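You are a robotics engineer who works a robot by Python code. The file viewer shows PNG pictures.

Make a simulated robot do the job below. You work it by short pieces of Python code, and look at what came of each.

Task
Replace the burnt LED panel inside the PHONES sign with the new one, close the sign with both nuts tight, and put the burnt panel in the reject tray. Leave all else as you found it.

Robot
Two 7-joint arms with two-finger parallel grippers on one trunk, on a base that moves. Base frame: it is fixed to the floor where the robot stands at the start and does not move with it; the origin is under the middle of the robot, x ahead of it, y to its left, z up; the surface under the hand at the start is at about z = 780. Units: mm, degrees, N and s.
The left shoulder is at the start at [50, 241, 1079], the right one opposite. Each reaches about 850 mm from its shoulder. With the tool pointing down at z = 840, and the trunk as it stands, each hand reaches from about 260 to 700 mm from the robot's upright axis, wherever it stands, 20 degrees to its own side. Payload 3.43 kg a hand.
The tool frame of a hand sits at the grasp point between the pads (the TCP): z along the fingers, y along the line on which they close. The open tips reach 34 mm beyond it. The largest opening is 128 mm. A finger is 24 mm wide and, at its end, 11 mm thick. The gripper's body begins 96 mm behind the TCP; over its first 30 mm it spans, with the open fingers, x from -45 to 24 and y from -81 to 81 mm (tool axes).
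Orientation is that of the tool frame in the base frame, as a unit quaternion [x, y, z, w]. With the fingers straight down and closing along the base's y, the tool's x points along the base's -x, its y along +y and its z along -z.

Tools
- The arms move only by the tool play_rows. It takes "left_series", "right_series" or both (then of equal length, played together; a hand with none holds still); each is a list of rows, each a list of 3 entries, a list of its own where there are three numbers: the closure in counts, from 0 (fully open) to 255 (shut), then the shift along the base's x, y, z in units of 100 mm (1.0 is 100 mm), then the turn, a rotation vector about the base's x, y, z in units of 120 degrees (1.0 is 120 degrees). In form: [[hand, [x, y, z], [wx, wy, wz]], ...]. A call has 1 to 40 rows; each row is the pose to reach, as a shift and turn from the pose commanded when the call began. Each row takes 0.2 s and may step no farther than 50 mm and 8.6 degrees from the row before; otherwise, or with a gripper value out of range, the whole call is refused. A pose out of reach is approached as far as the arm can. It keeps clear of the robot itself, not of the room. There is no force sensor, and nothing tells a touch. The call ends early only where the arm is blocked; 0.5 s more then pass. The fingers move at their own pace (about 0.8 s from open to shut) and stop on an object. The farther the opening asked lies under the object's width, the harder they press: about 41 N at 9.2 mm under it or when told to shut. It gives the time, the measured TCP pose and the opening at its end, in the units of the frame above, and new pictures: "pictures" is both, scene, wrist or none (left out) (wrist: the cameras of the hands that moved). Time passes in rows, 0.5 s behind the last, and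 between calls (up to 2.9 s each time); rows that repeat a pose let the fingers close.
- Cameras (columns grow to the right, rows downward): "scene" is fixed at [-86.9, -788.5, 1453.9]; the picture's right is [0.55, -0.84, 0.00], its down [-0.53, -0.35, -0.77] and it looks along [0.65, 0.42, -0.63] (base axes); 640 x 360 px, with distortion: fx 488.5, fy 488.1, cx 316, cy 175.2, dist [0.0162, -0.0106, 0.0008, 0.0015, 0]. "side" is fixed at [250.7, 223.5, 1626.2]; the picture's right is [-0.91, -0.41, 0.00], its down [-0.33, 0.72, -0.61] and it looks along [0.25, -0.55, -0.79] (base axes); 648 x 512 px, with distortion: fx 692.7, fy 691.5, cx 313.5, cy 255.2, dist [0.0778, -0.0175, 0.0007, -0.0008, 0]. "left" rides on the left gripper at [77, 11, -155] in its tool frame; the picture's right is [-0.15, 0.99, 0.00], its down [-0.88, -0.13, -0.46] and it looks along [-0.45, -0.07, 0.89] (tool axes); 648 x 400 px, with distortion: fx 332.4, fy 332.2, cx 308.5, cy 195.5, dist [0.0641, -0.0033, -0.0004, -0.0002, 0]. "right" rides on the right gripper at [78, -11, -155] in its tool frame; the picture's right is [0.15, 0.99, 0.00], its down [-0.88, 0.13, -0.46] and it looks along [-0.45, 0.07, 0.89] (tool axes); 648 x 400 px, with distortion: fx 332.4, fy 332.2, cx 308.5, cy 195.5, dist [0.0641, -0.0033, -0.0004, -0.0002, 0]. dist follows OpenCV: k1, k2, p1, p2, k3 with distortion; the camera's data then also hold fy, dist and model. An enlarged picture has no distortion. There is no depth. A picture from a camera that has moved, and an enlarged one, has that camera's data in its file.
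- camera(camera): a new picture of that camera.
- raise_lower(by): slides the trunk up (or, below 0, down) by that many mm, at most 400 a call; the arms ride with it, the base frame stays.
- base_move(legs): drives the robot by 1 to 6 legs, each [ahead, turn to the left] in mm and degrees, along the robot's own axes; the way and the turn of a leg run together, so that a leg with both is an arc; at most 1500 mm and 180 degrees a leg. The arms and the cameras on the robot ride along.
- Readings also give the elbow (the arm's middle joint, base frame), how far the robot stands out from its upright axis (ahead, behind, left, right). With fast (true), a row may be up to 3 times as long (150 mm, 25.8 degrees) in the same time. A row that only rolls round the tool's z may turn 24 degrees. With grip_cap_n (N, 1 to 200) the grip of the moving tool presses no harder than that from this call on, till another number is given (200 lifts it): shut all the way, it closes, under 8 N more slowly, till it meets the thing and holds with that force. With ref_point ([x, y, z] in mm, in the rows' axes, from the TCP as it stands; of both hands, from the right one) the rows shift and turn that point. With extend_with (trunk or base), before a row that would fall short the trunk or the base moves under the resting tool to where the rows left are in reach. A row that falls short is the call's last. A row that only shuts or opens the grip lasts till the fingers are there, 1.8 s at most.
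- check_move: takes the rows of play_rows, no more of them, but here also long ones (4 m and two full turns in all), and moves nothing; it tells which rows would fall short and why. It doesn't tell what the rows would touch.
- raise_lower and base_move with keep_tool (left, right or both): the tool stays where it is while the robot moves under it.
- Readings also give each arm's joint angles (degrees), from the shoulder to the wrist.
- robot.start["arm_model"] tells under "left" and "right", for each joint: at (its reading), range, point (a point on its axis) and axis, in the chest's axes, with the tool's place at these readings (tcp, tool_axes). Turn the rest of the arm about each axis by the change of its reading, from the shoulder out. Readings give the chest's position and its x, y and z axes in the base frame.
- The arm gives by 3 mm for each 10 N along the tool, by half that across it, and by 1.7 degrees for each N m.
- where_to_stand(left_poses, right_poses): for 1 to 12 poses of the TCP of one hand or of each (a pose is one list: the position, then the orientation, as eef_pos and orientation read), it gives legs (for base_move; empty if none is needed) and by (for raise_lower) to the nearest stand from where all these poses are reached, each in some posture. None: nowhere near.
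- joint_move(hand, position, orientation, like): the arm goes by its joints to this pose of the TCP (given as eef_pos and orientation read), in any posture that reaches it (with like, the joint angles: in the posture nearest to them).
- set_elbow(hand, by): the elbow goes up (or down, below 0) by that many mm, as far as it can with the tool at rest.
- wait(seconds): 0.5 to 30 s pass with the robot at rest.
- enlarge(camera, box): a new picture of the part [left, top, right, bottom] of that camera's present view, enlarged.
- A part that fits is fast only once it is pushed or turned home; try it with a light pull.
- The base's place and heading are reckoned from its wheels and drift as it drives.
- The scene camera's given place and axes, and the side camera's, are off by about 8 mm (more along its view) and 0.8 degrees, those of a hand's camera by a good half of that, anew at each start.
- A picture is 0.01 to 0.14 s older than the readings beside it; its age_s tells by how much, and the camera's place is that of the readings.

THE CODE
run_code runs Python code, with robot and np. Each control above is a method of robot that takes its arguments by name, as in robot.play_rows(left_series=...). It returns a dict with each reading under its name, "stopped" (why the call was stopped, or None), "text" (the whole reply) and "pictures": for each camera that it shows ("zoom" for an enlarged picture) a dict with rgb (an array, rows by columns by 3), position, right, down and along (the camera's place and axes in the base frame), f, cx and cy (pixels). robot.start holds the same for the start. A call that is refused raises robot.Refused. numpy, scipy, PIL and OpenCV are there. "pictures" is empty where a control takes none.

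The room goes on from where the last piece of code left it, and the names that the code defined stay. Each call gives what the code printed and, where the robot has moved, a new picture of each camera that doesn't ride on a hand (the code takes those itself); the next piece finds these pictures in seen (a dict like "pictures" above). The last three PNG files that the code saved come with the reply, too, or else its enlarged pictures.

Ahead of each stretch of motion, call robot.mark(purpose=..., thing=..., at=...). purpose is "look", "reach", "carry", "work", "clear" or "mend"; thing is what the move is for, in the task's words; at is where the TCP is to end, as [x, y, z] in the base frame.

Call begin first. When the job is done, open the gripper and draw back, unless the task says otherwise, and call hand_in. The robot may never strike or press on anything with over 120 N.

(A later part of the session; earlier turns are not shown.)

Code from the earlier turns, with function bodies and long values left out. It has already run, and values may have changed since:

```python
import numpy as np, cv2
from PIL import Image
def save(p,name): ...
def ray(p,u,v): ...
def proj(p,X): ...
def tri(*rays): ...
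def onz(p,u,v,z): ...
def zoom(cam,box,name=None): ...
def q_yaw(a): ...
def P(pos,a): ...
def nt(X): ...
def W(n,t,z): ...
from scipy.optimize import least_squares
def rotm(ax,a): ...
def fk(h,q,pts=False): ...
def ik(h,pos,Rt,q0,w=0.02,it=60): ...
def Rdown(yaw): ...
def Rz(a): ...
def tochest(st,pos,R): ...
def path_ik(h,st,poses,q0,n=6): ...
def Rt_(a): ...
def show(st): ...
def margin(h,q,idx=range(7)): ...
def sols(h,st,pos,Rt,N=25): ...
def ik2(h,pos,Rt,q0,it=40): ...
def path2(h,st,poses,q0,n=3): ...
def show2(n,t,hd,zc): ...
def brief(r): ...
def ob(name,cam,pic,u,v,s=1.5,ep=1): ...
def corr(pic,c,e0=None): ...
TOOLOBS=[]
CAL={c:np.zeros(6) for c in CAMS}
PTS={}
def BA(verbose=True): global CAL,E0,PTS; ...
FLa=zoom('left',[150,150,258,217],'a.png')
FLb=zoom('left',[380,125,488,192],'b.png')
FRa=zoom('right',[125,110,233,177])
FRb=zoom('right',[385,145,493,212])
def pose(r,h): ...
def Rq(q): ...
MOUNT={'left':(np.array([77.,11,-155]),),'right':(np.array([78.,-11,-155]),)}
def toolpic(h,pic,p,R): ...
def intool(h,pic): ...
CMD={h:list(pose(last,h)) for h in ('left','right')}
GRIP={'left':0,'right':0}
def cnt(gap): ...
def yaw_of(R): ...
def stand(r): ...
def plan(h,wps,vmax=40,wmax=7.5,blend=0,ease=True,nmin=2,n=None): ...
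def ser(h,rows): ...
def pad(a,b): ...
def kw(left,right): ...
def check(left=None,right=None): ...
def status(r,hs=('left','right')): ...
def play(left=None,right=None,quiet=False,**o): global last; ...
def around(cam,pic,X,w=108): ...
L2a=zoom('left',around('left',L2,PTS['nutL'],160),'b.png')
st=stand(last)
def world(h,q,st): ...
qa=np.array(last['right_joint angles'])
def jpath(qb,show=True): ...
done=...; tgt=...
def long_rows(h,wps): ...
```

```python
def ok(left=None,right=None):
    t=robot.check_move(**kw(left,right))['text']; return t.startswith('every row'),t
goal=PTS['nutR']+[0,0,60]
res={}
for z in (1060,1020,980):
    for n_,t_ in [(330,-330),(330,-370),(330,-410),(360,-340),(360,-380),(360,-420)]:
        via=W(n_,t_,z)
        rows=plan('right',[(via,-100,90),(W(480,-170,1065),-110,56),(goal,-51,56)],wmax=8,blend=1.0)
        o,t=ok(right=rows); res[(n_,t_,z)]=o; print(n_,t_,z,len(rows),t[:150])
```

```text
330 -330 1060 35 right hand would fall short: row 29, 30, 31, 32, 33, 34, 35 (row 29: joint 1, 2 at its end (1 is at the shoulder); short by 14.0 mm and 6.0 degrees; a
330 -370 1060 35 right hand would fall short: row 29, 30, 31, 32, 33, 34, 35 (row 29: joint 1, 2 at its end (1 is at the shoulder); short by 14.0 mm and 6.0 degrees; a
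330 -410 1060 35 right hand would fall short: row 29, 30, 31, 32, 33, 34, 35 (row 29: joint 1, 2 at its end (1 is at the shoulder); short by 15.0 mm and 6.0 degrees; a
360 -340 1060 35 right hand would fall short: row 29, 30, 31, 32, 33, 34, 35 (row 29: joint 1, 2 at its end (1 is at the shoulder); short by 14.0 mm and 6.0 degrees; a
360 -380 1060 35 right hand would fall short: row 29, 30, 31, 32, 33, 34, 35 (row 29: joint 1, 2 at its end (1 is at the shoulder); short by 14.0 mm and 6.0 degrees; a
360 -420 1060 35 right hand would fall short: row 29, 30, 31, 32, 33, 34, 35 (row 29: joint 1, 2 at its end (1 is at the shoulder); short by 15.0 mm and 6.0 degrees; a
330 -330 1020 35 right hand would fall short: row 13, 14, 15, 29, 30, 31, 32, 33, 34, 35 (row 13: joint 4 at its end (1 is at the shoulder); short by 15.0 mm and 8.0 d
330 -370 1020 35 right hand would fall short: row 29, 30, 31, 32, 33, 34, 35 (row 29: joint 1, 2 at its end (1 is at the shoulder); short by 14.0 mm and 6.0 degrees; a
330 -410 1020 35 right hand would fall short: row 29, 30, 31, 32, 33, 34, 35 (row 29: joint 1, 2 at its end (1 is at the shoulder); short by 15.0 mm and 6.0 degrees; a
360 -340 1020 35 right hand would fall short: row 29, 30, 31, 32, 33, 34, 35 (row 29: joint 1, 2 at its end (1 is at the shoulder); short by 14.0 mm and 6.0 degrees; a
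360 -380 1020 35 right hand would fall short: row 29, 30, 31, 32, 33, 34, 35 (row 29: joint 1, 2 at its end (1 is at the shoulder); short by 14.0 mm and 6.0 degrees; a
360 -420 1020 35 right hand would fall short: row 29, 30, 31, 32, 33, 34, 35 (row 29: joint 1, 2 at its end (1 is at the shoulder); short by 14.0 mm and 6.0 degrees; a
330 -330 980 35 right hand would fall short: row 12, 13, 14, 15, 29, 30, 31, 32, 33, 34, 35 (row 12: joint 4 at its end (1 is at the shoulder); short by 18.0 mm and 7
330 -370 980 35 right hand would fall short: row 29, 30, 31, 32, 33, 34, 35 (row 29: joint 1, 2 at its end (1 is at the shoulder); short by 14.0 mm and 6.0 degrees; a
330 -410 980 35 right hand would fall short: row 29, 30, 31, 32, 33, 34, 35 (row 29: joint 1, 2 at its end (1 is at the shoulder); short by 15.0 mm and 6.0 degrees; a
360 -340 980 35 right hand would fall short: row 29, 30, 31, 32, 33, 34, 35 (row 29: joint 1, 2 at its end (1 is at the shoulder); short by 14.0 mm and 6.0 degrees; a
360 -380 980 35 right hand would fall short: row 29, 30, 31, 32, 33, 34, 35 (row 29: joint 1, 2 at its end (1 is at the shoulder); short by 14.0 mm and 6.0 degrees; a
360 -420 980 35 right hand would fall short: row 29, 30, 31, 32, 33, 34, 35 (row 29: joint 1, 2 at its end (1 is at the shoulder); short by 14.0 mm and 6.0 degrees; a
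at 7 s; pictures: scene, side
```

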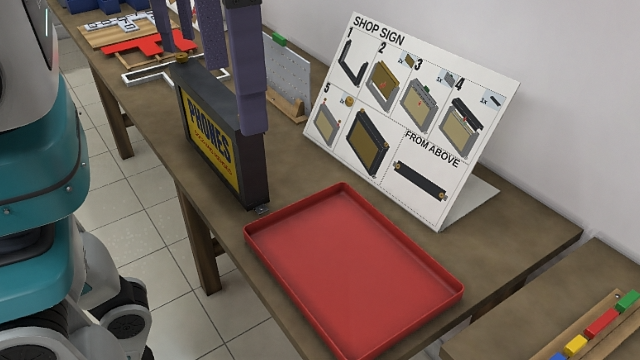

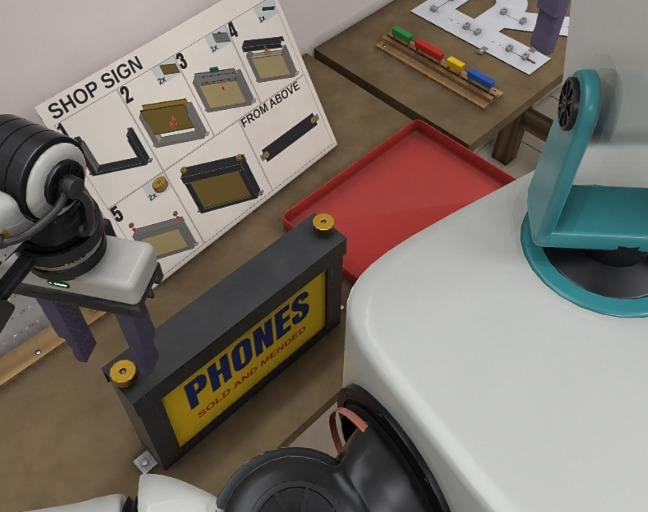

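```python
def jmetrics(qa,qb):
    A=world('right',qa,st)[0];B=world('right',qb,st)[0]; dev=0;zmin=1e9;tilt=0
    d=(B-A)/np.linalg.norm(B-A)
    for f in np.linspace(0,1,21):
        T,R,pt=world('right',qa+(qb-qa)*f,st); s=np.clip((T-A)@d,0,np.linalg.norm(B-A))
        dev=max(dev,np.linalg.norm(T-A-s*d)); zmin=min(zmin,T[2]); tilt=max(tilt,np.degrees(np.arccos(-R[2,2])))
    return round(dev),round(min(A[2],B[2])-zmin),round(tilt)
cands=[]
for pos in [W(500,-180,1090),W(470,-250,1090),W(440,-320,1080),W(420,-380,1070),W(400,-420,1060)]:
    for q0 in ([100,30,-90,110,-80,90,0],[85,50,-75,120,-90,105,0]):
        q,e=ik('right',*tochest(st,pos,Rdown(-125)),q0)
        print(nt(pos),np.round(q),round(e,1),jmetrics(qa,q)); cands.append((pos,q))
done=False
for pos,q in cands:
    try:
        r=robot.joint_move(hand='right',position=[float(x) for x in pos],orientation=[float(x) for x in q_yaw(-125)],like=[float(x) for x in q]); last=r
        CMD['right']=[pos.copy(),Rdown(-125)]; done=True; print(nt(pos),r['text']); break
    except robot.Refused as e: print(nt(pos),e)
```

```text
code26:7: RuntimeWarning: invalid value encountered in arccos
  dev=max(dev,np.linalg.norm(T-A-s*d)); zmin=min(zmin,T[2]); tilt=max(tilt,np.degrees(np.arccos(-R[2,2])))
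[ 500. -180. 1090.] [105.  36. -86. 112. -74.  97. -11.] 0.0 (106, 0, 32)
[ 500. -180. 1090.] [ 92.  33. -70. 112. -80. 108.  -8.] 0.0 (121, 4, 28)
[ 470. -250. 1090.] [106.  50. -86. 119. -73.  99. -17.] 0.0 (107, 0, 25)
[ 470. -250. 1090.] [ 91.  48. -69. 119. -78. 109. -15.] 0.1 (116, 2, 22)
[ 440. -320. 1080.] [105.  65. -86. 124. -74. 101. -28.] 0.0 (109, 0, 18)
[ 440. -320. 1080.] [ 89.  63. -67. 124. -78. 108. -26.] 0.0 (111, 0, 15)
[ 420. -380. 1070.] [104.  76. -87. 124. -77. 102. -40.] 0.1 (103, 0, 13)
[ 420. -380. 1070.] [ 87.  75. -67. 124. -79. 107. -39.] 0.1 (101, 0, 10)
[ 400. -420. 1060.] [104.  84. -87. 123. -80. 103. -48.] 0.0 (97, 0, 10)
[ 400. -420. 1060.] [ 85.  84. -67. 123. -81. 105. -48.] 0.0 (90, 0, 7)
[ 500. -180. 1090.] time: 10.9
left_eef_pos: [577.5, -9.4, 1049.6]
left_orientation: [0.641, 0.767, -0.001, 0.0]
left_finger_gap: 55.7
left_joint angles: [103.3, 67.9, -89.4, 127.9, -78.1, 96.9, -165.4]
left_elbow: [581.1, 289.6, 1243.0]
right_eef_pos: [396.1, -353.5, 1089.6]
right_orientation: [0.887, 0.461, -0.001, 0.001]
right_finger_gap: 127.8
right_joint angles: [103.6, 35.1, -84.2, 112.1, -74.5, 98.3, -10.2]
right_elbow: [169.4, -546.1, 1279.2]
trunk travel left (down, up): [-384.0, 17.0]
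robot x, y, heading: [138.9, -41.7, -33.6]
stands out: [466.0, 280.0, 582.0, 463.0]
chest position: [141.4, -42.5, 1214.3]
chest axes: [[0.8313, -0.5558, 0.0], [0.5558, 0.8313, -0.0002], [0.0001, 0.0002, 1.0]]
at 11 s; pictures: scene, side
```

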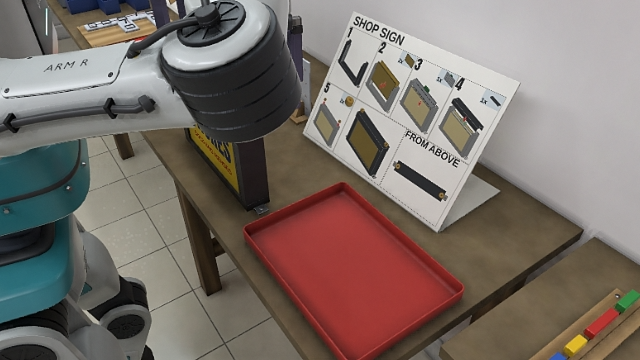

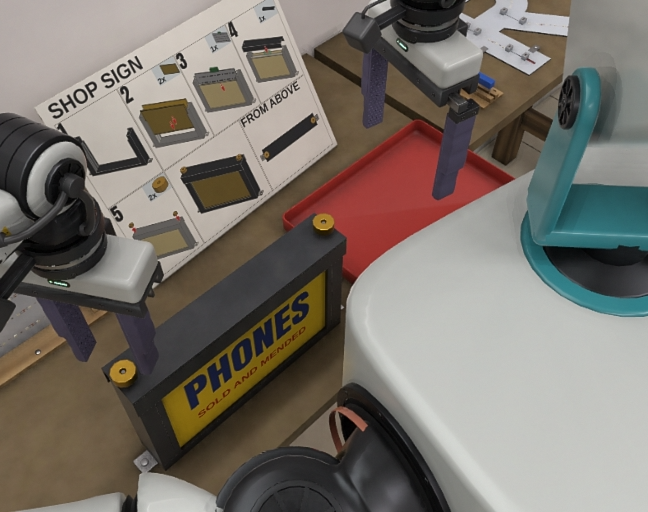

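```python
R2=robot.camera(camera='right')['pictures']['right']
R2a=zoom('right',around('right',R2,PTS['nutR'],160),'a.png')
print(proj(corr(R2a,CAL['right']),[PTS[k] for k in ('nutR','capFR','capBR')]))
rows=plan('right',[(PTS['nutR']+[0,0,60],-168,56)],wmax=8)
o,t=ok(right=rows); print(t)
if o:
    r=play(right=rows,pictures='wrist')
    R3=r['pictures']['right']; save(R3,'b.png'); print(toolpic('right',R3,*pose(r,'right'))['position'])
    R3a=zoom('right',around('right',R3,PTS['nutR'],160),'c.png')
    print(proj(corr(R3a,CAL['right']),[PTS[k] for k in ('nutR','capFR','capBR')]))
```

```text
[[ 324.4  -108.69]
 [ 141.59    1.39]
 [ 482.19  -23.94]]
every row is in reach
right t 15.9 nt [ 537.69  -80.98 1051.4 ] yaw 66.7 err nt [ 0.57 -0.    1.5 ] rot [-0.03  0.16 -0.26] gap 56.0 q [111, 15, -101, 99, -70, 82, 160] chest z 1213.2
[  76.61  -12.21 -154.79]
[[326.29 202.43]
 [500.44 126.61]
 [168.24  79.01]]
at 16 s; pictures: scene, side, a.png, b.png, c.png
```

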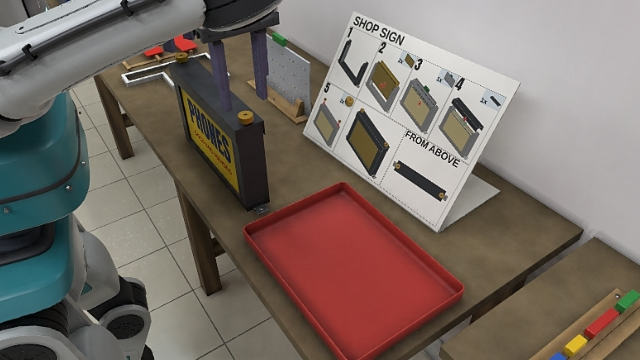

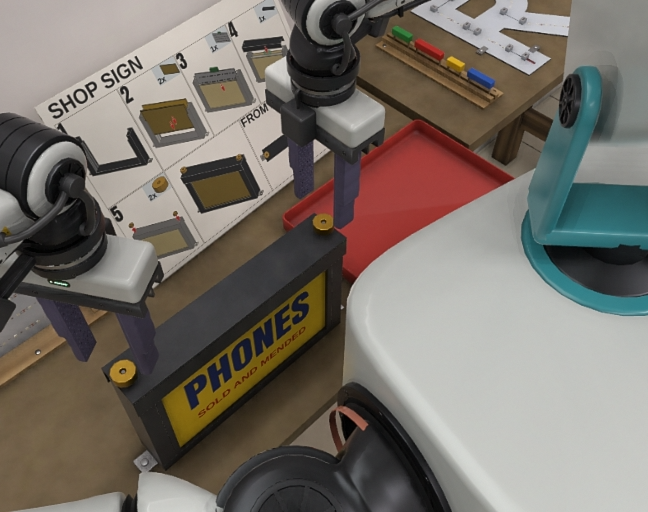

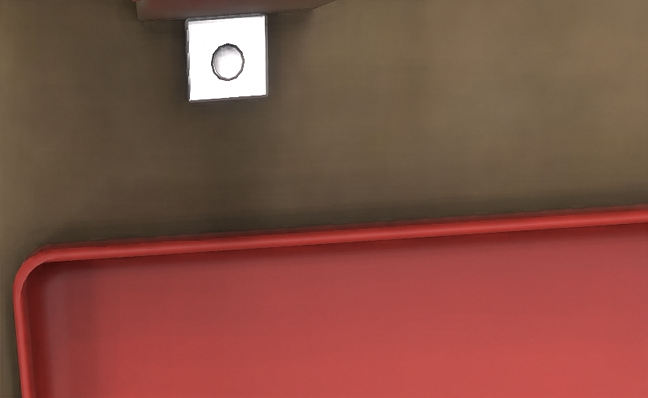

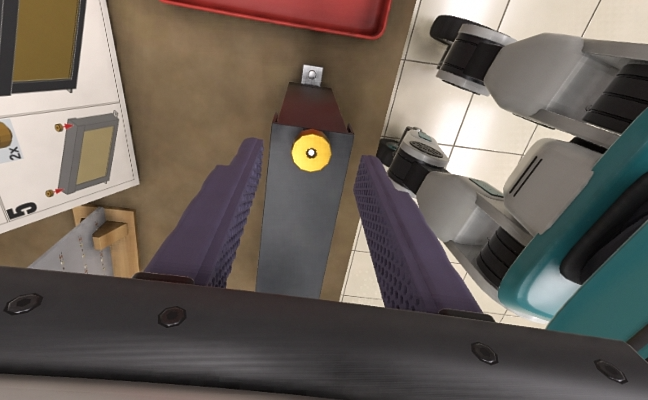

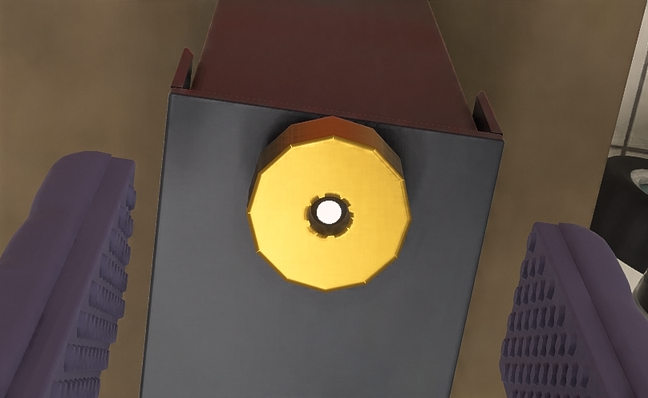

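```python
ob('nutR','right',R3a,329.5,215.5); ob('capFR','right',R3a,503,140); ob('capBR','right',R3a,169,94); ob('footR','right',R2a,227.5,62); ob('footR','right',R3,312,75,0.8)
FT=[('left',FLa,-64,11.5,333,153),('left',FLa,-64,-11.5,391,345),('left',FLb,64,11.5,191,130),('left',FLb,64,-11.5,194,325),('right',FRa,-64,11.5,434,115),('right',FRa,-64,-11.5,433,345),('right',FRb,64,11.5,231,114),('right',FRb,64,-11.5,163,316),
('left',L2a,-27.85,11.5,139,228),('left',L2a,-27.85,-11.5,172,360),('left',L2a,27.85,11.5,506,175),('right',R3a,-28,11.5,135,160),('right',R3a,28,11.5,534,223),('right',R3a,28,-11.5,500,365)]
MOUNT['left']['position']=np.array([77.4,11.2,-154.5]); MOUNT['right']['position']=np.array([77.4,-11.3,-154.8])
def setFT(off):
    TOOLOBS.clear()
    for h,pic,y,x,u,v in FT: TOOLOBS.append((h,intool(h,pic),np.array([x,y+np.sign(y)*off,34.]),u,v,5))
for off in (0,0.7,1.4):
    setFT(off); BA(False); print(off,np.round([proj(corr(pic,CAL[cam]),X)[0][0]-u for cam,pic,X,u,v,s in TOOLOBS],1))
setFT(0.7); BA()
def C(cam,pic): return corr(pic,CAL[cam])
def polyfit12(cam,pic,pts,z):
    X=np.array([onz(C(cam,pic),u,v,z) for u,v in pts])[:,:2]
    s=least_squares(lambda c:np.linalg.norm(X-c[:2],axis=1)-c[2],[*X.mean(0),14]).x
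    a=np.arctan2(*(X-s[:2]).T[::-1]); ph=np.degrees(np.angle(np.exp(12j*a).mean()))/12
    return s,ph,np.abs(np.exp(12j*a).mean())
print(polyfit12('left',L2a,[(257,219),(277,252),(310,272),(349,272),(383,255),(404,226),(406,190),(387,157),(353,135),(315,133),(280,150),(259,181)],PTS['nutL'][2]))
print(polyfit12('right',R3a,[(248,213),(258,252),(287,281),(328,291),(369,282),(399,256),(411,219),(403,180),(374,150),(332,138),(290,147),(259,174)],PTS['nutR'][2]))
```

```text
0 [-0.4  0.5 -0.4 -0.8 -0.3 -0.7 -0.8 -1.   3.9  0.8 -3.5  2.3 -2.3 -2.9]
0.7 [-0.6 -0.2  0.5 -0.3 -1.2 -1.4 -0.8 -0.4  1.4 -1.8 -0.7 -1.1  0.1 -0.2]
1.4 [-0.8 -0.9  1.2  0.3 -2.2 -2.1 -0.7  0.4 -1.1 -4.5  2.1 -4.4  2.5  2.4]
cost 36.2 E0 [ 1.79 -0.58 -0.19]
scene [ 2.19 -7.32 15.41  0.06 -0.52  0.44]
side [-8.34  2.81 -5.93  0.44  0.29  0.99]
left [ -1.63  -5.05 -10.86   0.13   0.32   0.35]
right [-1.65  0.89  7.19  0.01  0.21 -0.39]
boardBL [ 724.86 -217.08  780.62] nt [753.4   70.27 780.62] sd [1.96 1.55 2.8 ]
boardBR [ 586.35 -615.75  780.44] nt [ 774.32 -351.26  780.44] sd [2.15 2.01 2.9 ]
capBL [608.95  -7.53 974.92] nt [567.43 221.14 974.92] sd [0.58 0.61 0.94]
capBR [ 489.34 -296.8   974.98] nt [564.89 -91.88 974.98] sd [0.48 0.49 0.93]
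capFL [556.33  14.27 974.94] nt [510.47 221.63 974.94] sd [0.6  0.58 0.93]
capFR [ 436.68 -275.02  974.97] nt [507.91 -91.41 974.97] sd [0.46 0.47 0.9 ]
footL [587.52  11.87 783.15] nt [540.29 231.1  783.15] sd [1.54 1.1  4.18]
footR [ 459.64 -294.31  780.2 ] nt [ 536.42 -100.69  780.2 ] sd [0.81 0.72 3.04]
nutL [578.17  -7.03 991.74] nt [538.7  210.07 991.74] sd [0.6  0.62 0.95]
nutR [ 467.5  -274.94  991.83] nt [536.45 -79.8  991.83] sd [0.46 0.46 0.92]
panTL [882.96  50.03 935.69] nt [799.92 377.15 935.69] sd [2.47 1.77 2.01]
panTR [ 779.44 -198.31  935.76] nt [796.97 108.12 935.76] sd [1.47 1.18 1.96]
sscrew [804.06 -63.7  787.77] nt [769.37 242.14 787.77] sd [1.4  1.06 2.02]
tabFR [ 216.94 -613.58  779.93] nt [ 431.   -487.64  779.93] sd [1.68 2.64 2.87]
big [('tabFR', 'right', array([2.3, 0.3]))]
(array([578.33,  -7.24,  13.13]), np.float64(13.963402634452597), np.float64(0.9694095859850395))
(array([ 467.79, -274.46,   13.27]), np.float64(14.056916121078403), np.float64(0.9864313982369872))
at 16 s; pictures: none, as the robot has not moved
```

```python
CMD['left'][0]=CMD['left'][0]+np.array([-0.5,-0.8,0])
NUT={'left':np.array([578.2,-7.1,0]),'right':np.array([467.6,-274.7,0])}
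robot.mark(purpose='reach',thing='both nuts',at=[468,-275,1012])
rl=plan('left',[(NUT['left']+[0,0,1012],19,42)],vmax=12,n=5)
rr=plan('right',[(NUT['right']+[0,0,1012],22,42)],vmax=12,n=5)
r=play(left=rl,right=rr,pictures='wrist')
def two(a,b,name): 
    Image.fromarray(np.vstack([a['rgb'],b['rgb']])).save(name)
def handzoom(h,w=130):
    p,R=pose(last,h); pic=robot.camera(camera=h)['pictures'][h]
    return zoom(h,around(h,pic,p+R@np.array([0,0,24.]),w))
L4=handzoom('left'); R4=handzoom('right'); two(L4,R4,'a.png')
for h,z,k in (('left',L4,'nutL'),('right',R4,'nutR')):
    print(h,proj(C(h,z),PTS[k]), 'axis at nut top',proj(C(h,intool(h,z)),[0,0,1012-991.8]))
D4=zoom('side',[270,170,378,255],'b.png')
```

```text
left t 17.6 nt [ 538.49  211.2  1013.4 ] yaw -61.1 err nt [-0.26  1.19  1.4 ] rot [ 0.    0.   -0.08] gap 42.8 q [99, 69, -92, 129, -84, 93, -147] chest z 1213.2
right t 17.6 nt [ 535.52  -78.83 1010.5 ] yaw 89.2 err nt [-0.93  0.7  -1.5 ] rot [0.09 0.21 0.19] gap 46.2 q [106, 15, -102, 101, -76, 80, 140] chest z 1213.2
left [[320.58 215.07]] axis at nut top [[325.78 231.74]]
right [[321.53 209.41]] axis at nut top [[329.13 196.7 ]]
at 18 s; pictures: scene, side, a.png, b.png
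```

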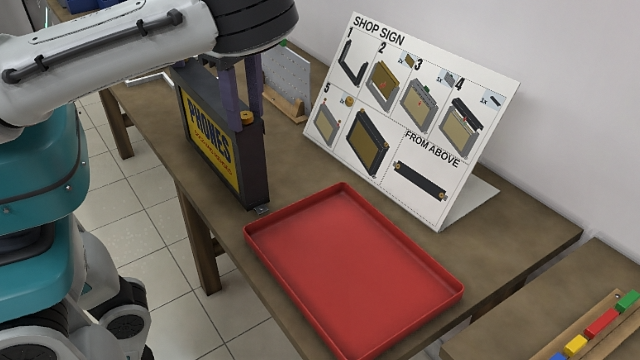

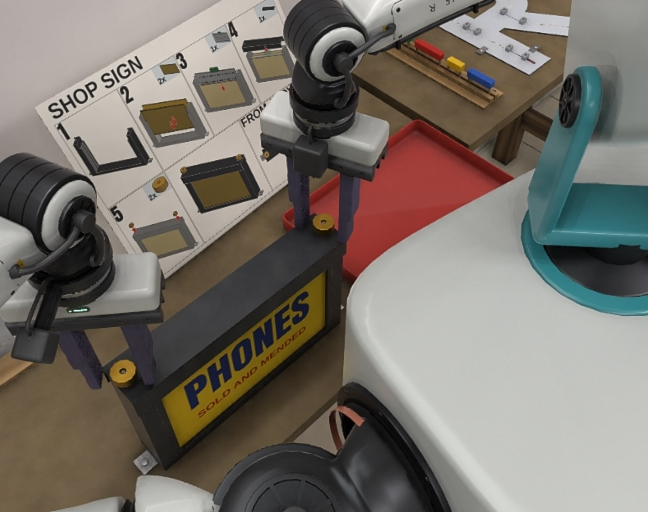

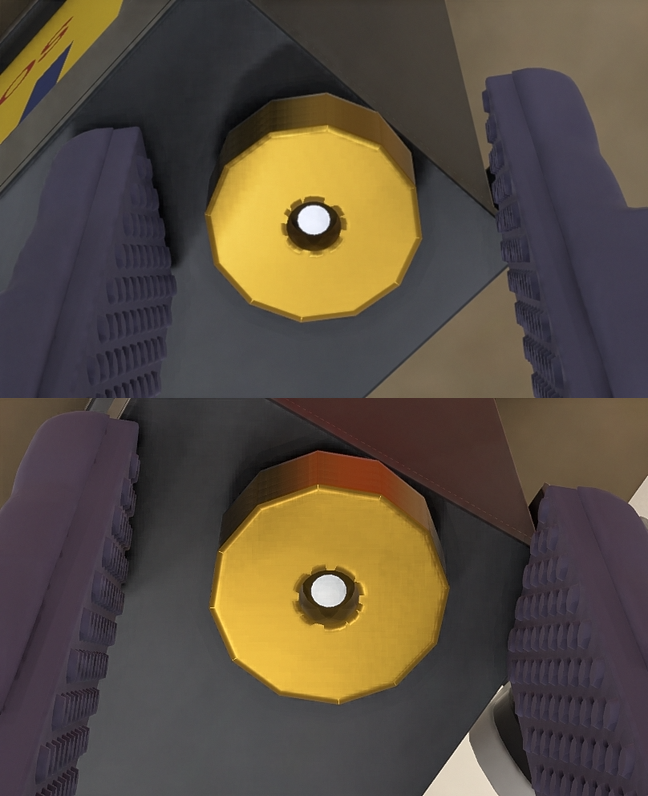

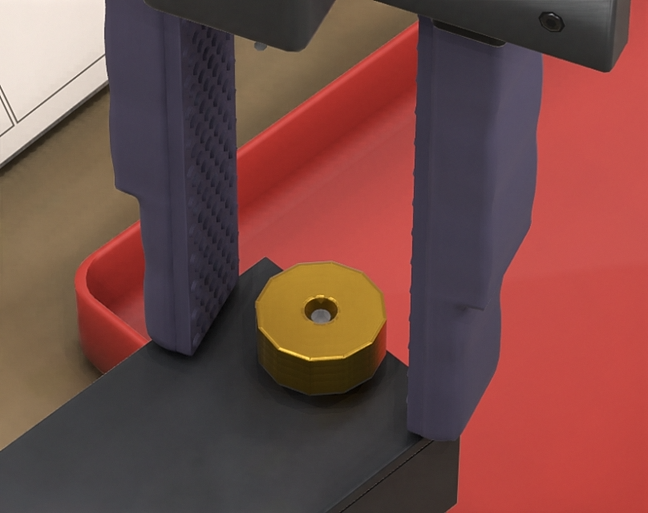

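```python
def in_tool_z(h,z,u,v,zt): 
    o,d=ray(C(h,intool(h,z)),u,v); return o+d*(zt-o[2])/d[2]
dl=in_tool_z('left',L4,314,224,20.2); print(dl, in_tool_z('right',R4,329,197,20.2))
sh=CMD['left'][1]@np.array([dl[0]*0.7,dl[1],0]); print(sh)
NUT['left']=NUT['left']+sh
def hold(h,gap,n=1,pos=None): return [(cnt(gap) if gap is not None else GRIP[h],(CMD[h][0] if pos is None else np.array(pos,float)).copy(),CMD[h][1].copy()) for _ in range(n)]
robot.mark(purpose='work',thing='both nuts',at=[468,-275,1014])
r=play(left=hold('left',12,2,NUT['left']+[0,0,1012]),right=hold('right',12,2))
L5=handzoom('left'); R5=handzoom('right'); two(L5,R5,'a.png')
def roll(h,deg,dz=0,gap=None,step=22.5,first=(6,14),lastst=(14,6)):
    s=np.sign(deg); a=abs(deg); rest=a-sum(first)-sum(lastst)
    if rest>0:
        n=int(np.ceil(rest/step)); steps=list(first)+[rest/n]*n+list(lastst)
    else:
        n=int(np.ceil(a/8)); steps=[a/n]*n
    p0,R0_=CMD[h]; g=GRIP[h] if gap is None else cnt(gap)
    return [(g,p0+np.array([0,0,dz*c/a]),Rz(s*c)@R0_) for c in np.cumsum(steps)]
check(left=roll('left',300,2),right=roll('right',300,2))
```

```text
[ 1.25 -1.26 20.2 ] [-0.04 -0.01 20.2 ]
[-1.53  0.16  0.  ]
left t 18.3 nt [ 537.2   210.14 1012.6 ] yaw -61.1 err nt [-0.08  0.55  0.6 ] rot [ 0.    0.   -0.08] gap 25.4 q [99, 69, -92, 130, -84, 93, -147] chest z 1213.2
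right t 18.3 nt [ 535.47  -78.96 1010.4 ] yaw 89.2 err nt [-0.99  0.57 -1.6 ] rot [0.09 0.21 0.19] gap 25.3 q [106, 15, -102, 101, -76, 80, 140] chest z 1213.2
every row is in reach
at 18 s; pictures: scene, side, a.png
```

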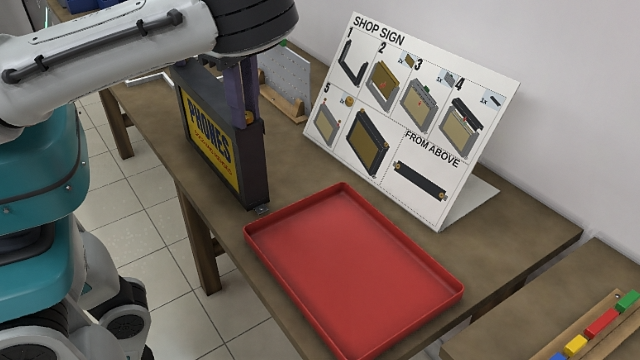

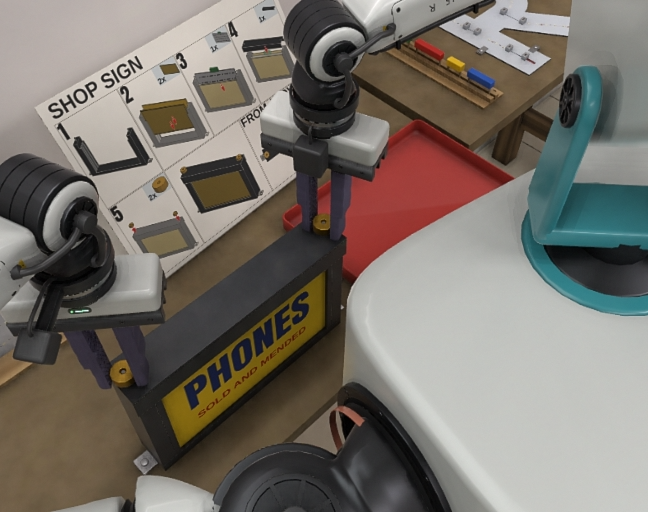

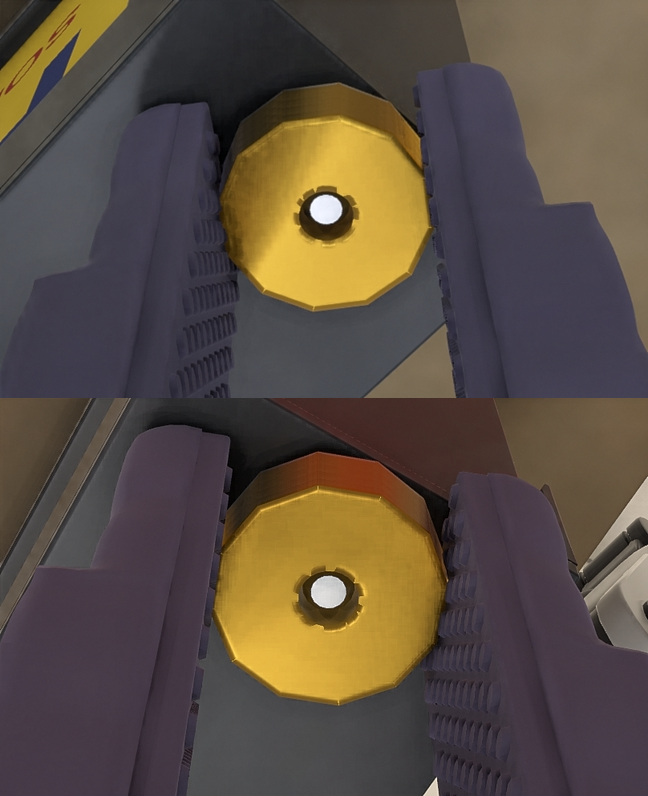

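```python
BOX={}
for h in ('left','right'):
    pic=robot.camera(camera=h)['pictures'][h]; u,v=proj(C(h,intool(h,pic)),[0,0,22])[0]
    BOX[h]=[int(u-65),int(v-40),int(u-65)+130,int(v-40)+80]
print(BOX)
def hz(name='a.png'):
    a=zoom('left',BOX['left']); b=zoom('right',BOX['right']); two(a,b,name); return a,b
NZ=[hz()]
SB={'right':[285,185,365,248],'left':[85,340,165,403]}
def sz(name='b.png'):
    a=zoom('side',SB['left']); b=zoom('side',SB['right']); Image.fromarray(np.hstack([a['rgb'],b['rgb']])).save(name); return a,b
SZ=[sz()]
try:
    r=play(left=roll('left',300,2),right=roll('right',300,2))
except robot.Refused as e: print(e)
NZ.append(hz()); SZ.append(sz())
```

```text
{'left': [244, 146, 374, 226], 'right': [245, 134, 375, 214]}
left t 21.9 nt [ 538.05  211.24 1013.3 ] yaw -120.9 err nt [ 0.77  1.65 -0.7 ] rot [0.16 0.02 0.08] gap 25.4 q [108, 69, -102, 129, -82, 90, 153] chest z 1208.8
right t 21.9 nt [ 534.88  -80.71 1012.9 ] yaw 29.3 err nt [-1.57 -1.18 -1.1 ] rot [-0.04  0.25  0.29] gap 25.3 q [95, 16, -88, 101, -85, 92, -158] chest z 1208.8
at 22 s; pictures: scene, side, a.png, b.png
```

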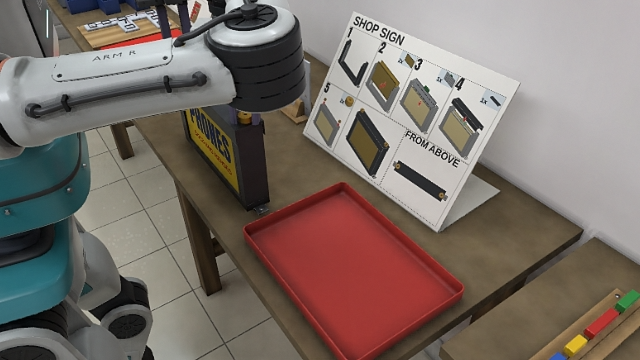

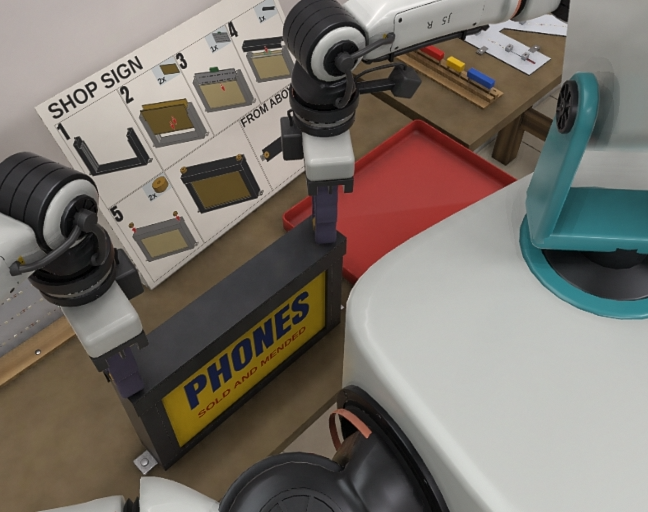

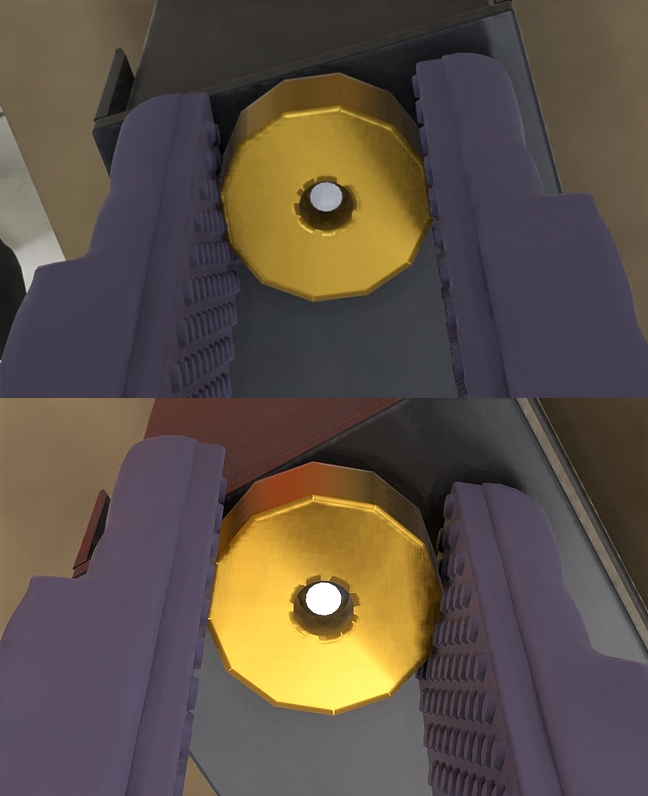

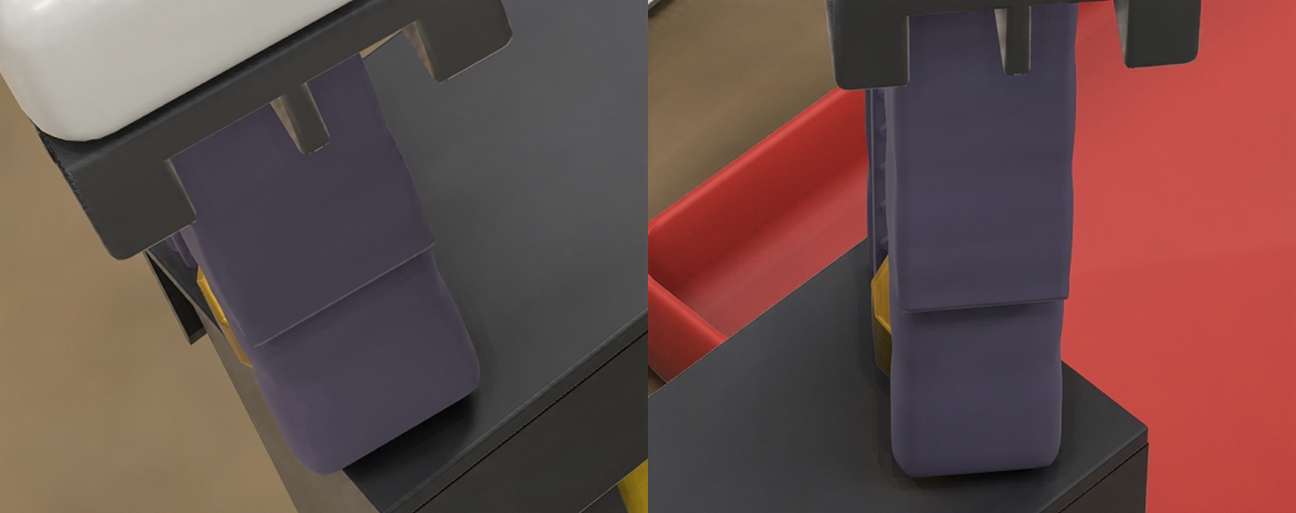

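```python
def seq(h,*steps):
    keep=[CMD[h][0].copy(),CMD[h][1].copy()],GRIP[h]; rows=[]
    for f in steps:
        rr=f(h); rows+=rr; CMD[h]=[rr[-1][1].copy(),rr[-1][2].copy()]; GRIP[h]=rr[-1][0]
    CMD[h],GRIP[h]=keep; return rows
def cycle(h,deg,dz_back,dz):
    return seq(h,lambda h:hold(h,38),lambda h:roll(h,-deg,dz_back,step=23.5,first=(9,18),lastst=(18,9,3)),lambda h:hold(h,12),lambda h:roll(h,deg,dz,step=23.5,first=(9,18),lastst=(18,9,3)))
def nutmeas(h,z):
    im=z['rgb'].astype(np.float32); hsv=cv2.cvtColor(z['rgb'],cv2.COLOR_RGB2HSV)
    gold=((hsv[...,0]>12)&(hsv[...,0]<35)&(hsv[...,1]>130)&(hsv[...,2]>60)).astype(np.uint8)
    n,lab,stt,cen=cv2.connectedComponentsWithStats(gold); k=1+np.argmax(stt[1:,4]); x,y,w,hh,a=stt[k]
    bottom=y+hh
    m=((hsv[...,1]<60)&(hsv[...,2]>90)).astype(np.uint8); cx0=x+w//2; cy0=bottom-(98 if h=='left' else 109)
    mm=np.zeros_like(m); mm[cy0-50:cy0+30,cx0-35:cx0+35]=1; m*=mm
    ys,xs=np.nonzero(m)
    return dict(bottom=int(bottom),stud=(round(xs.mean(),1),round(ys.mean(),1),len(xs),int(ys.max())) if len(xs) else None)
for a,b in NZ: print(nutmeas('left',a),nutmeas('right',b))
rl,rr=cycle('left',300,-0.8,2),cycle('right',300,-0.8,2); print(len(rl))
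r=play(left=rl,right=rr)
NZ.append(hz()); print(nutmeas('left',NZ[-1][0]),nutmeas('right',NZ[-1][1]))
```

```text
{'bottom': 301, 'stud': (np.float64(325.6), np.float64(199.1), 781, 214)} {'bottom': 317, 'stud': (np.float64(323.0), np.float64(203.6), 917, 220)}
{'bottom': 301, 'stud': (np.float64(325.7), np.float64(196.3), 742, 211)} {'bottom': 317, 'stud': (np.float64(323.1), np.float64(200.4), 944, 217)}
34
left t 29.9 nt [ 537.47  210.79 1016.1 ] yaw -120.9 err nt [0.19 1.21 0.9 ] rot [-0.09  0.07  0.08] gap 25.4 q [106, 69, -100, 129, -82, 90, 153] chest z 1214.2
right t 29.9 nt [ 535.75  -78.85 1014.5 ] yaw 28.9 err nt [-0.71  0.68 -0.7 ] rot [-0.04  0.25 -0.15] gap 25.3 q [94, 16, -88, 100, -85, 92, -158] chest z 1214.2
{'bottom': 301, 'stud': (np.float64(325.6), np.float64(194.5), 708, 208)} {'bottom': 306, 'stud': (np.float64(324.2), np.float64(186.9), 908, 203)}
at 30 s; pictures: scene, side, a.png
```

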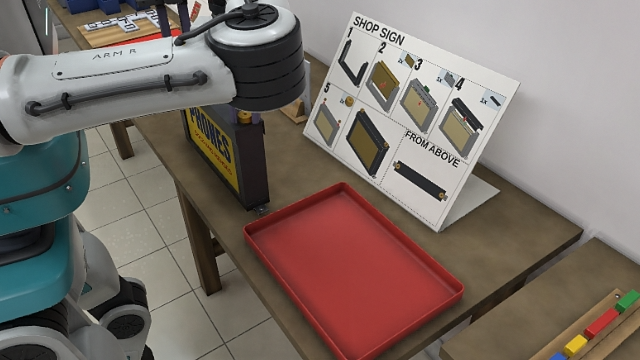

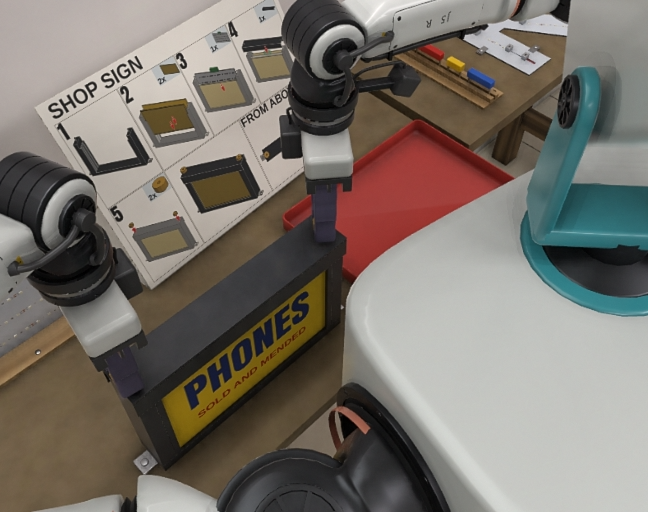

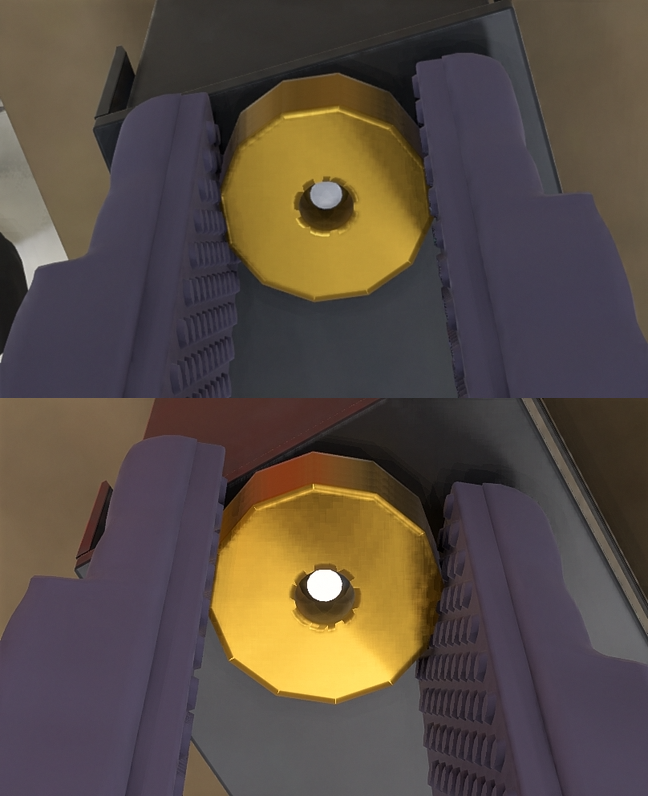

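```python
def depth(h,z):
    m=nutmeas(h,z); return (m['bottom']-m['stud'][3]) if m['stud'] else None
dep={h:[depth(h,z[i]) for z in NZ] for i,h in enumerate(('left','right'))}; print(dep)
STROKES={'left':2,'right':2}
for k in range(2):
    r=play(left=cycle('left',300,-1.5,2.33),right=cycle('right',300,-1.5,2.33))
    NZ.append(hz())
    for i,h in enumerate(('left','right')): dep[h].append(depth(h,NZ[-1][i])); STROKES[h]+=1; print(h,nutmeas(h,NZ[-1][i]))
    print(dep)
    if r['stopped'] or any(d[-1] is None or d[-1]-d[-2]>=5 or d[-1]-d[-2]<=1 for d in dep.values()): break
```

```text
{'left': [87, 90, 93], 'right': [97, 100, 103]}
left t 38.2 nt [ 537.84  210.94 1015.4 ] yaw -121.2 err nt [ 0.56  1.35 -0.63] rot [ 0.09 -0.07 -0.18] gap 25.4 q [106, 69, -99, 129, -82, 91, 153] chest z 1213.7
right t 38.2 nt [ 536.33  -80.55 1015.3 ] yaw 29.0 err nt [-0.13 -1.02 -0.73] rot [-0.14  0.18 -0.04] gap 25.3 q [94, 16, -88, 100, -85, 93, -158] chest z 1213.7
left {'bottom': 302, 'stud': (np.float64(325.6), np.float64(193.0), 627, 205)}
right {'bottom': 315, 'stud': (np.float64(322.9), np.float64(194.4), 841, 209)}
{'left': [87, 90, 93, 97], 'right': [97, 100, 103, 106]}
left t 46.5 nt [ 538.27  210.68 1016.9 ] yaw -120.9 err nt [0.99 1.1  0.04] rot [-0.07 -0.09  0.08] gap 25.4 q [104, 69, -98, 130, -83, 91, 153] chest z 1215.9
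right t 46.5 nt [ 537.5   -79.43 1016.3 ] yaw 29.2 err nt [ 1.04  0.1  -0.56] rot [-0.04  0.25  0.18] gap 25.3 q [94, 16, -88, 100, -86, 93, -158] chest z 1215.9
left {'bottom': 298, 'stud': (np.float64(324.8), np.float64(188.4), 509, 199)}
right {'bottom': 309, 'stud': (np.float64(324.4), np.float64(186.1), 753, 199)}
{'left': [87, 90, 93, 97, 99], 'right': [97, 100, 103, 106, 110]}
at 47 s; pictures: scene, side, a.png
```

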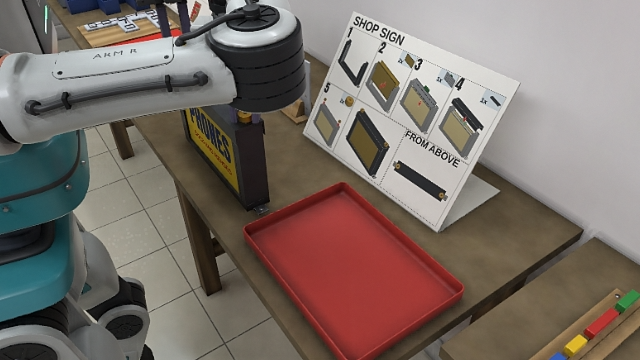

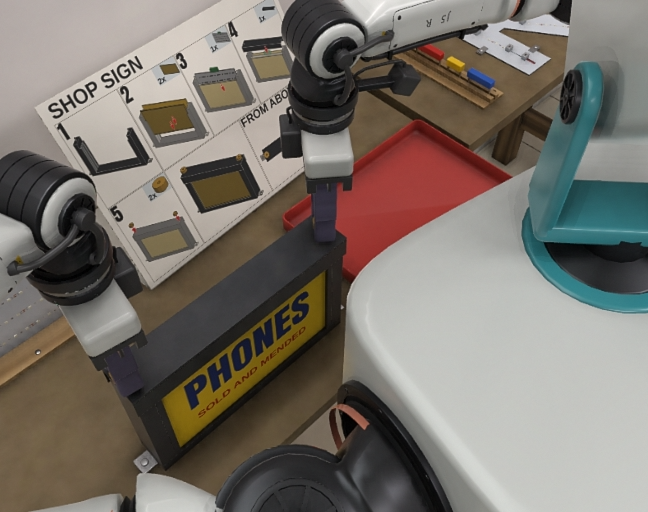

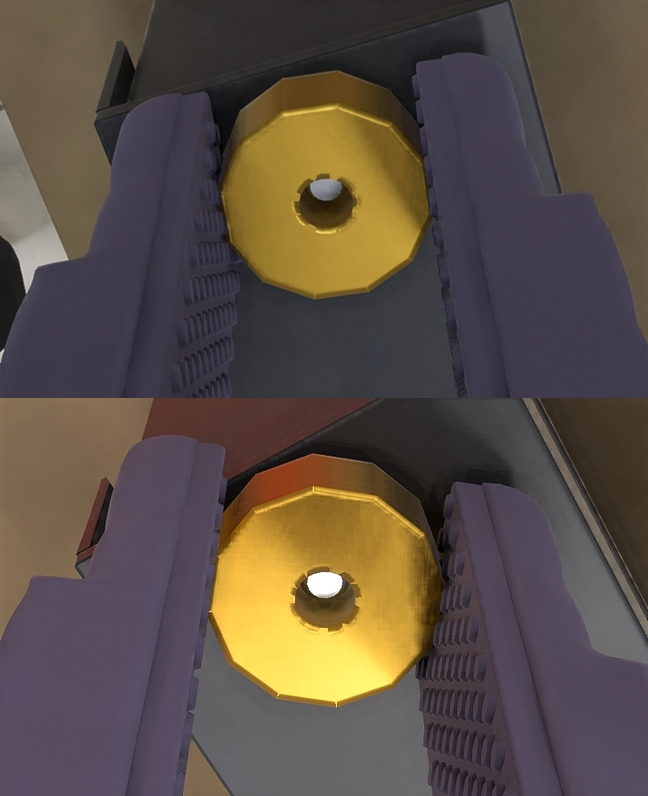

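```python
for k in range(3):
    r=play(left=cycle('left',300,-1.5,2.33),right=cycle('right',300,-1.5,2.33))
    NZ.append(hz())
    for i,h in enumerate(('left','right')): dep[h].append(depth(h,NZ[-1][i])); STROKES[h]+=1; print(h,nutmeas(h,NZ[-1][i]))
    print(dep)
    if r['stopped'] or any(d[-1] is None or d[-1]-d[-2]>=5 or d[-1]-d[-2]<=1 for d in dep.values()): break
```

```text
left t 54.9 nt [ 537.55  209.53 1018.  ] yaw -120.7 err nt [ 0.27 -0.06  0.31] rot [ 0.27 -0.21  0.33] gap 25.4 q [106, 69, -99, 130, -82, 91, 154] chest z 1214.0
right t 54.9 nt [ 536.44  -79.22 1017.4 ] yaw 29.1 err nt [-0.02  0.32 -0.29] rot [0.25 0.04 0.07] gap 25.3 q [94, 16, -87, 101, -86, 93, -158] chest z 1214.0
left {'bottom': 300, 'stud': (np.float64(325.2), np.float64(186.4), 269, 195)}
right {'bottom': 311, 'stud': (np.float64(324.4), np.float64(180.6), 157, 193)}
{'left': [87, 90, 93, 97, 99, 105], 'right': [97, 100, 103, 106, 110, 118]}
at 55 s; pictures: scene, side, a.png
```

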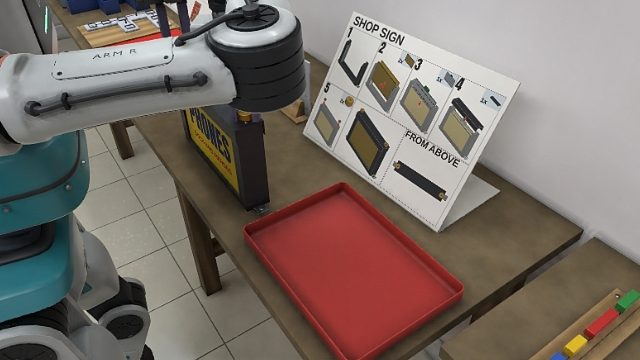

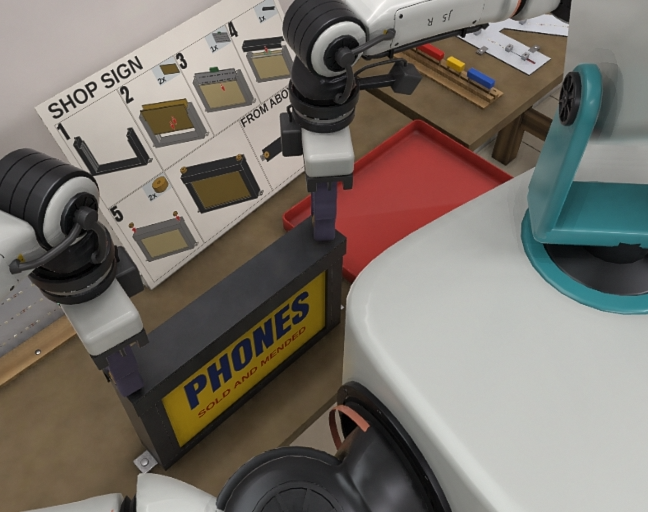

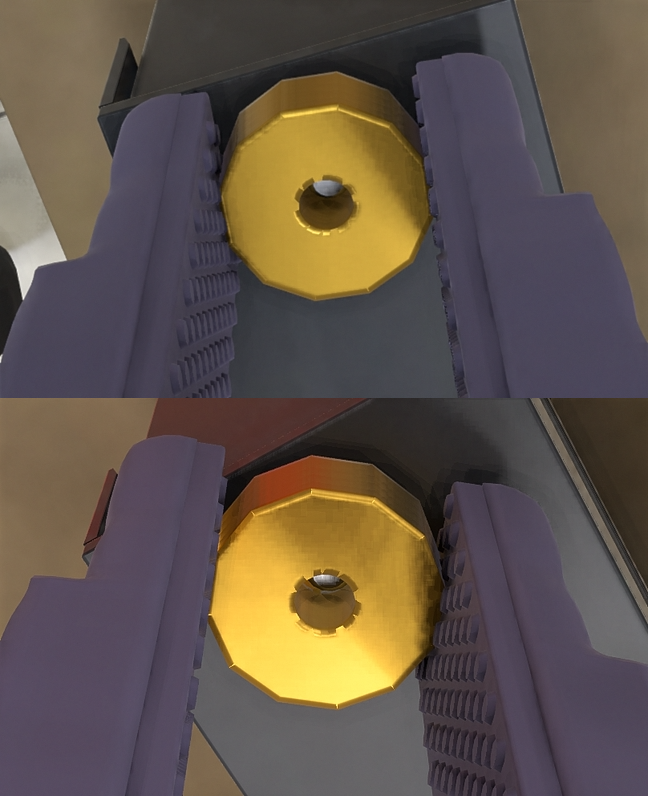

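```python
OFF={h:[CMD[h][0].copy(),CMD[h][1].copy()] for h in CMD}; NZOFF=NZ[-1]
print({h:(nt(OFF[h][0]),yaw_of(OFF[h][1])) for h in OFF})
robot.mark(purpose='carry',thing='both nuts',at=[468,-275,1024])
r=play(left=plan('left',[(CMD['left'][0]+[0,0,6],None,None)],n=2),right=plan('right',[(CMD['right'][0]+[0,0,6],None,None)],n=2))
NZ6=hz()
a=robot.camera(camera='left')['pictures']['left']; b=robot.camera(camera='right')['pictures']['right']; two(a,b,'b.png')
```

```text
{'left': (array([ 537.28,  209.58, 1017.69]), np.float64(-120.99999999999999)), 'right': (array([ 536.46,  -79.53, 1017.69]), np.float64(29.00000000000001))}
left t 55.6 nt [ 537.22  209.82 1024.9 ] yaw -120.8 err nt [-0.06  0.24  1.21] rot [0.16 0.02 0.18] gap 25.4 q [106, 69, -98, 129, -81, 92, 153] chest z 1214.0
right t 55.6 nt [ 537.39  -80.77 1022.7 ] yaw 29.0 err nt [ 0.93 -1.24 -0.99] rot [ 0.07 -0.09 -0.04] gap 25.3 q [94, 16, -87, 100, -85, 93, -158] chest z 1214.0
at 56 s; pictures: scene, side, a.png, b.png
```

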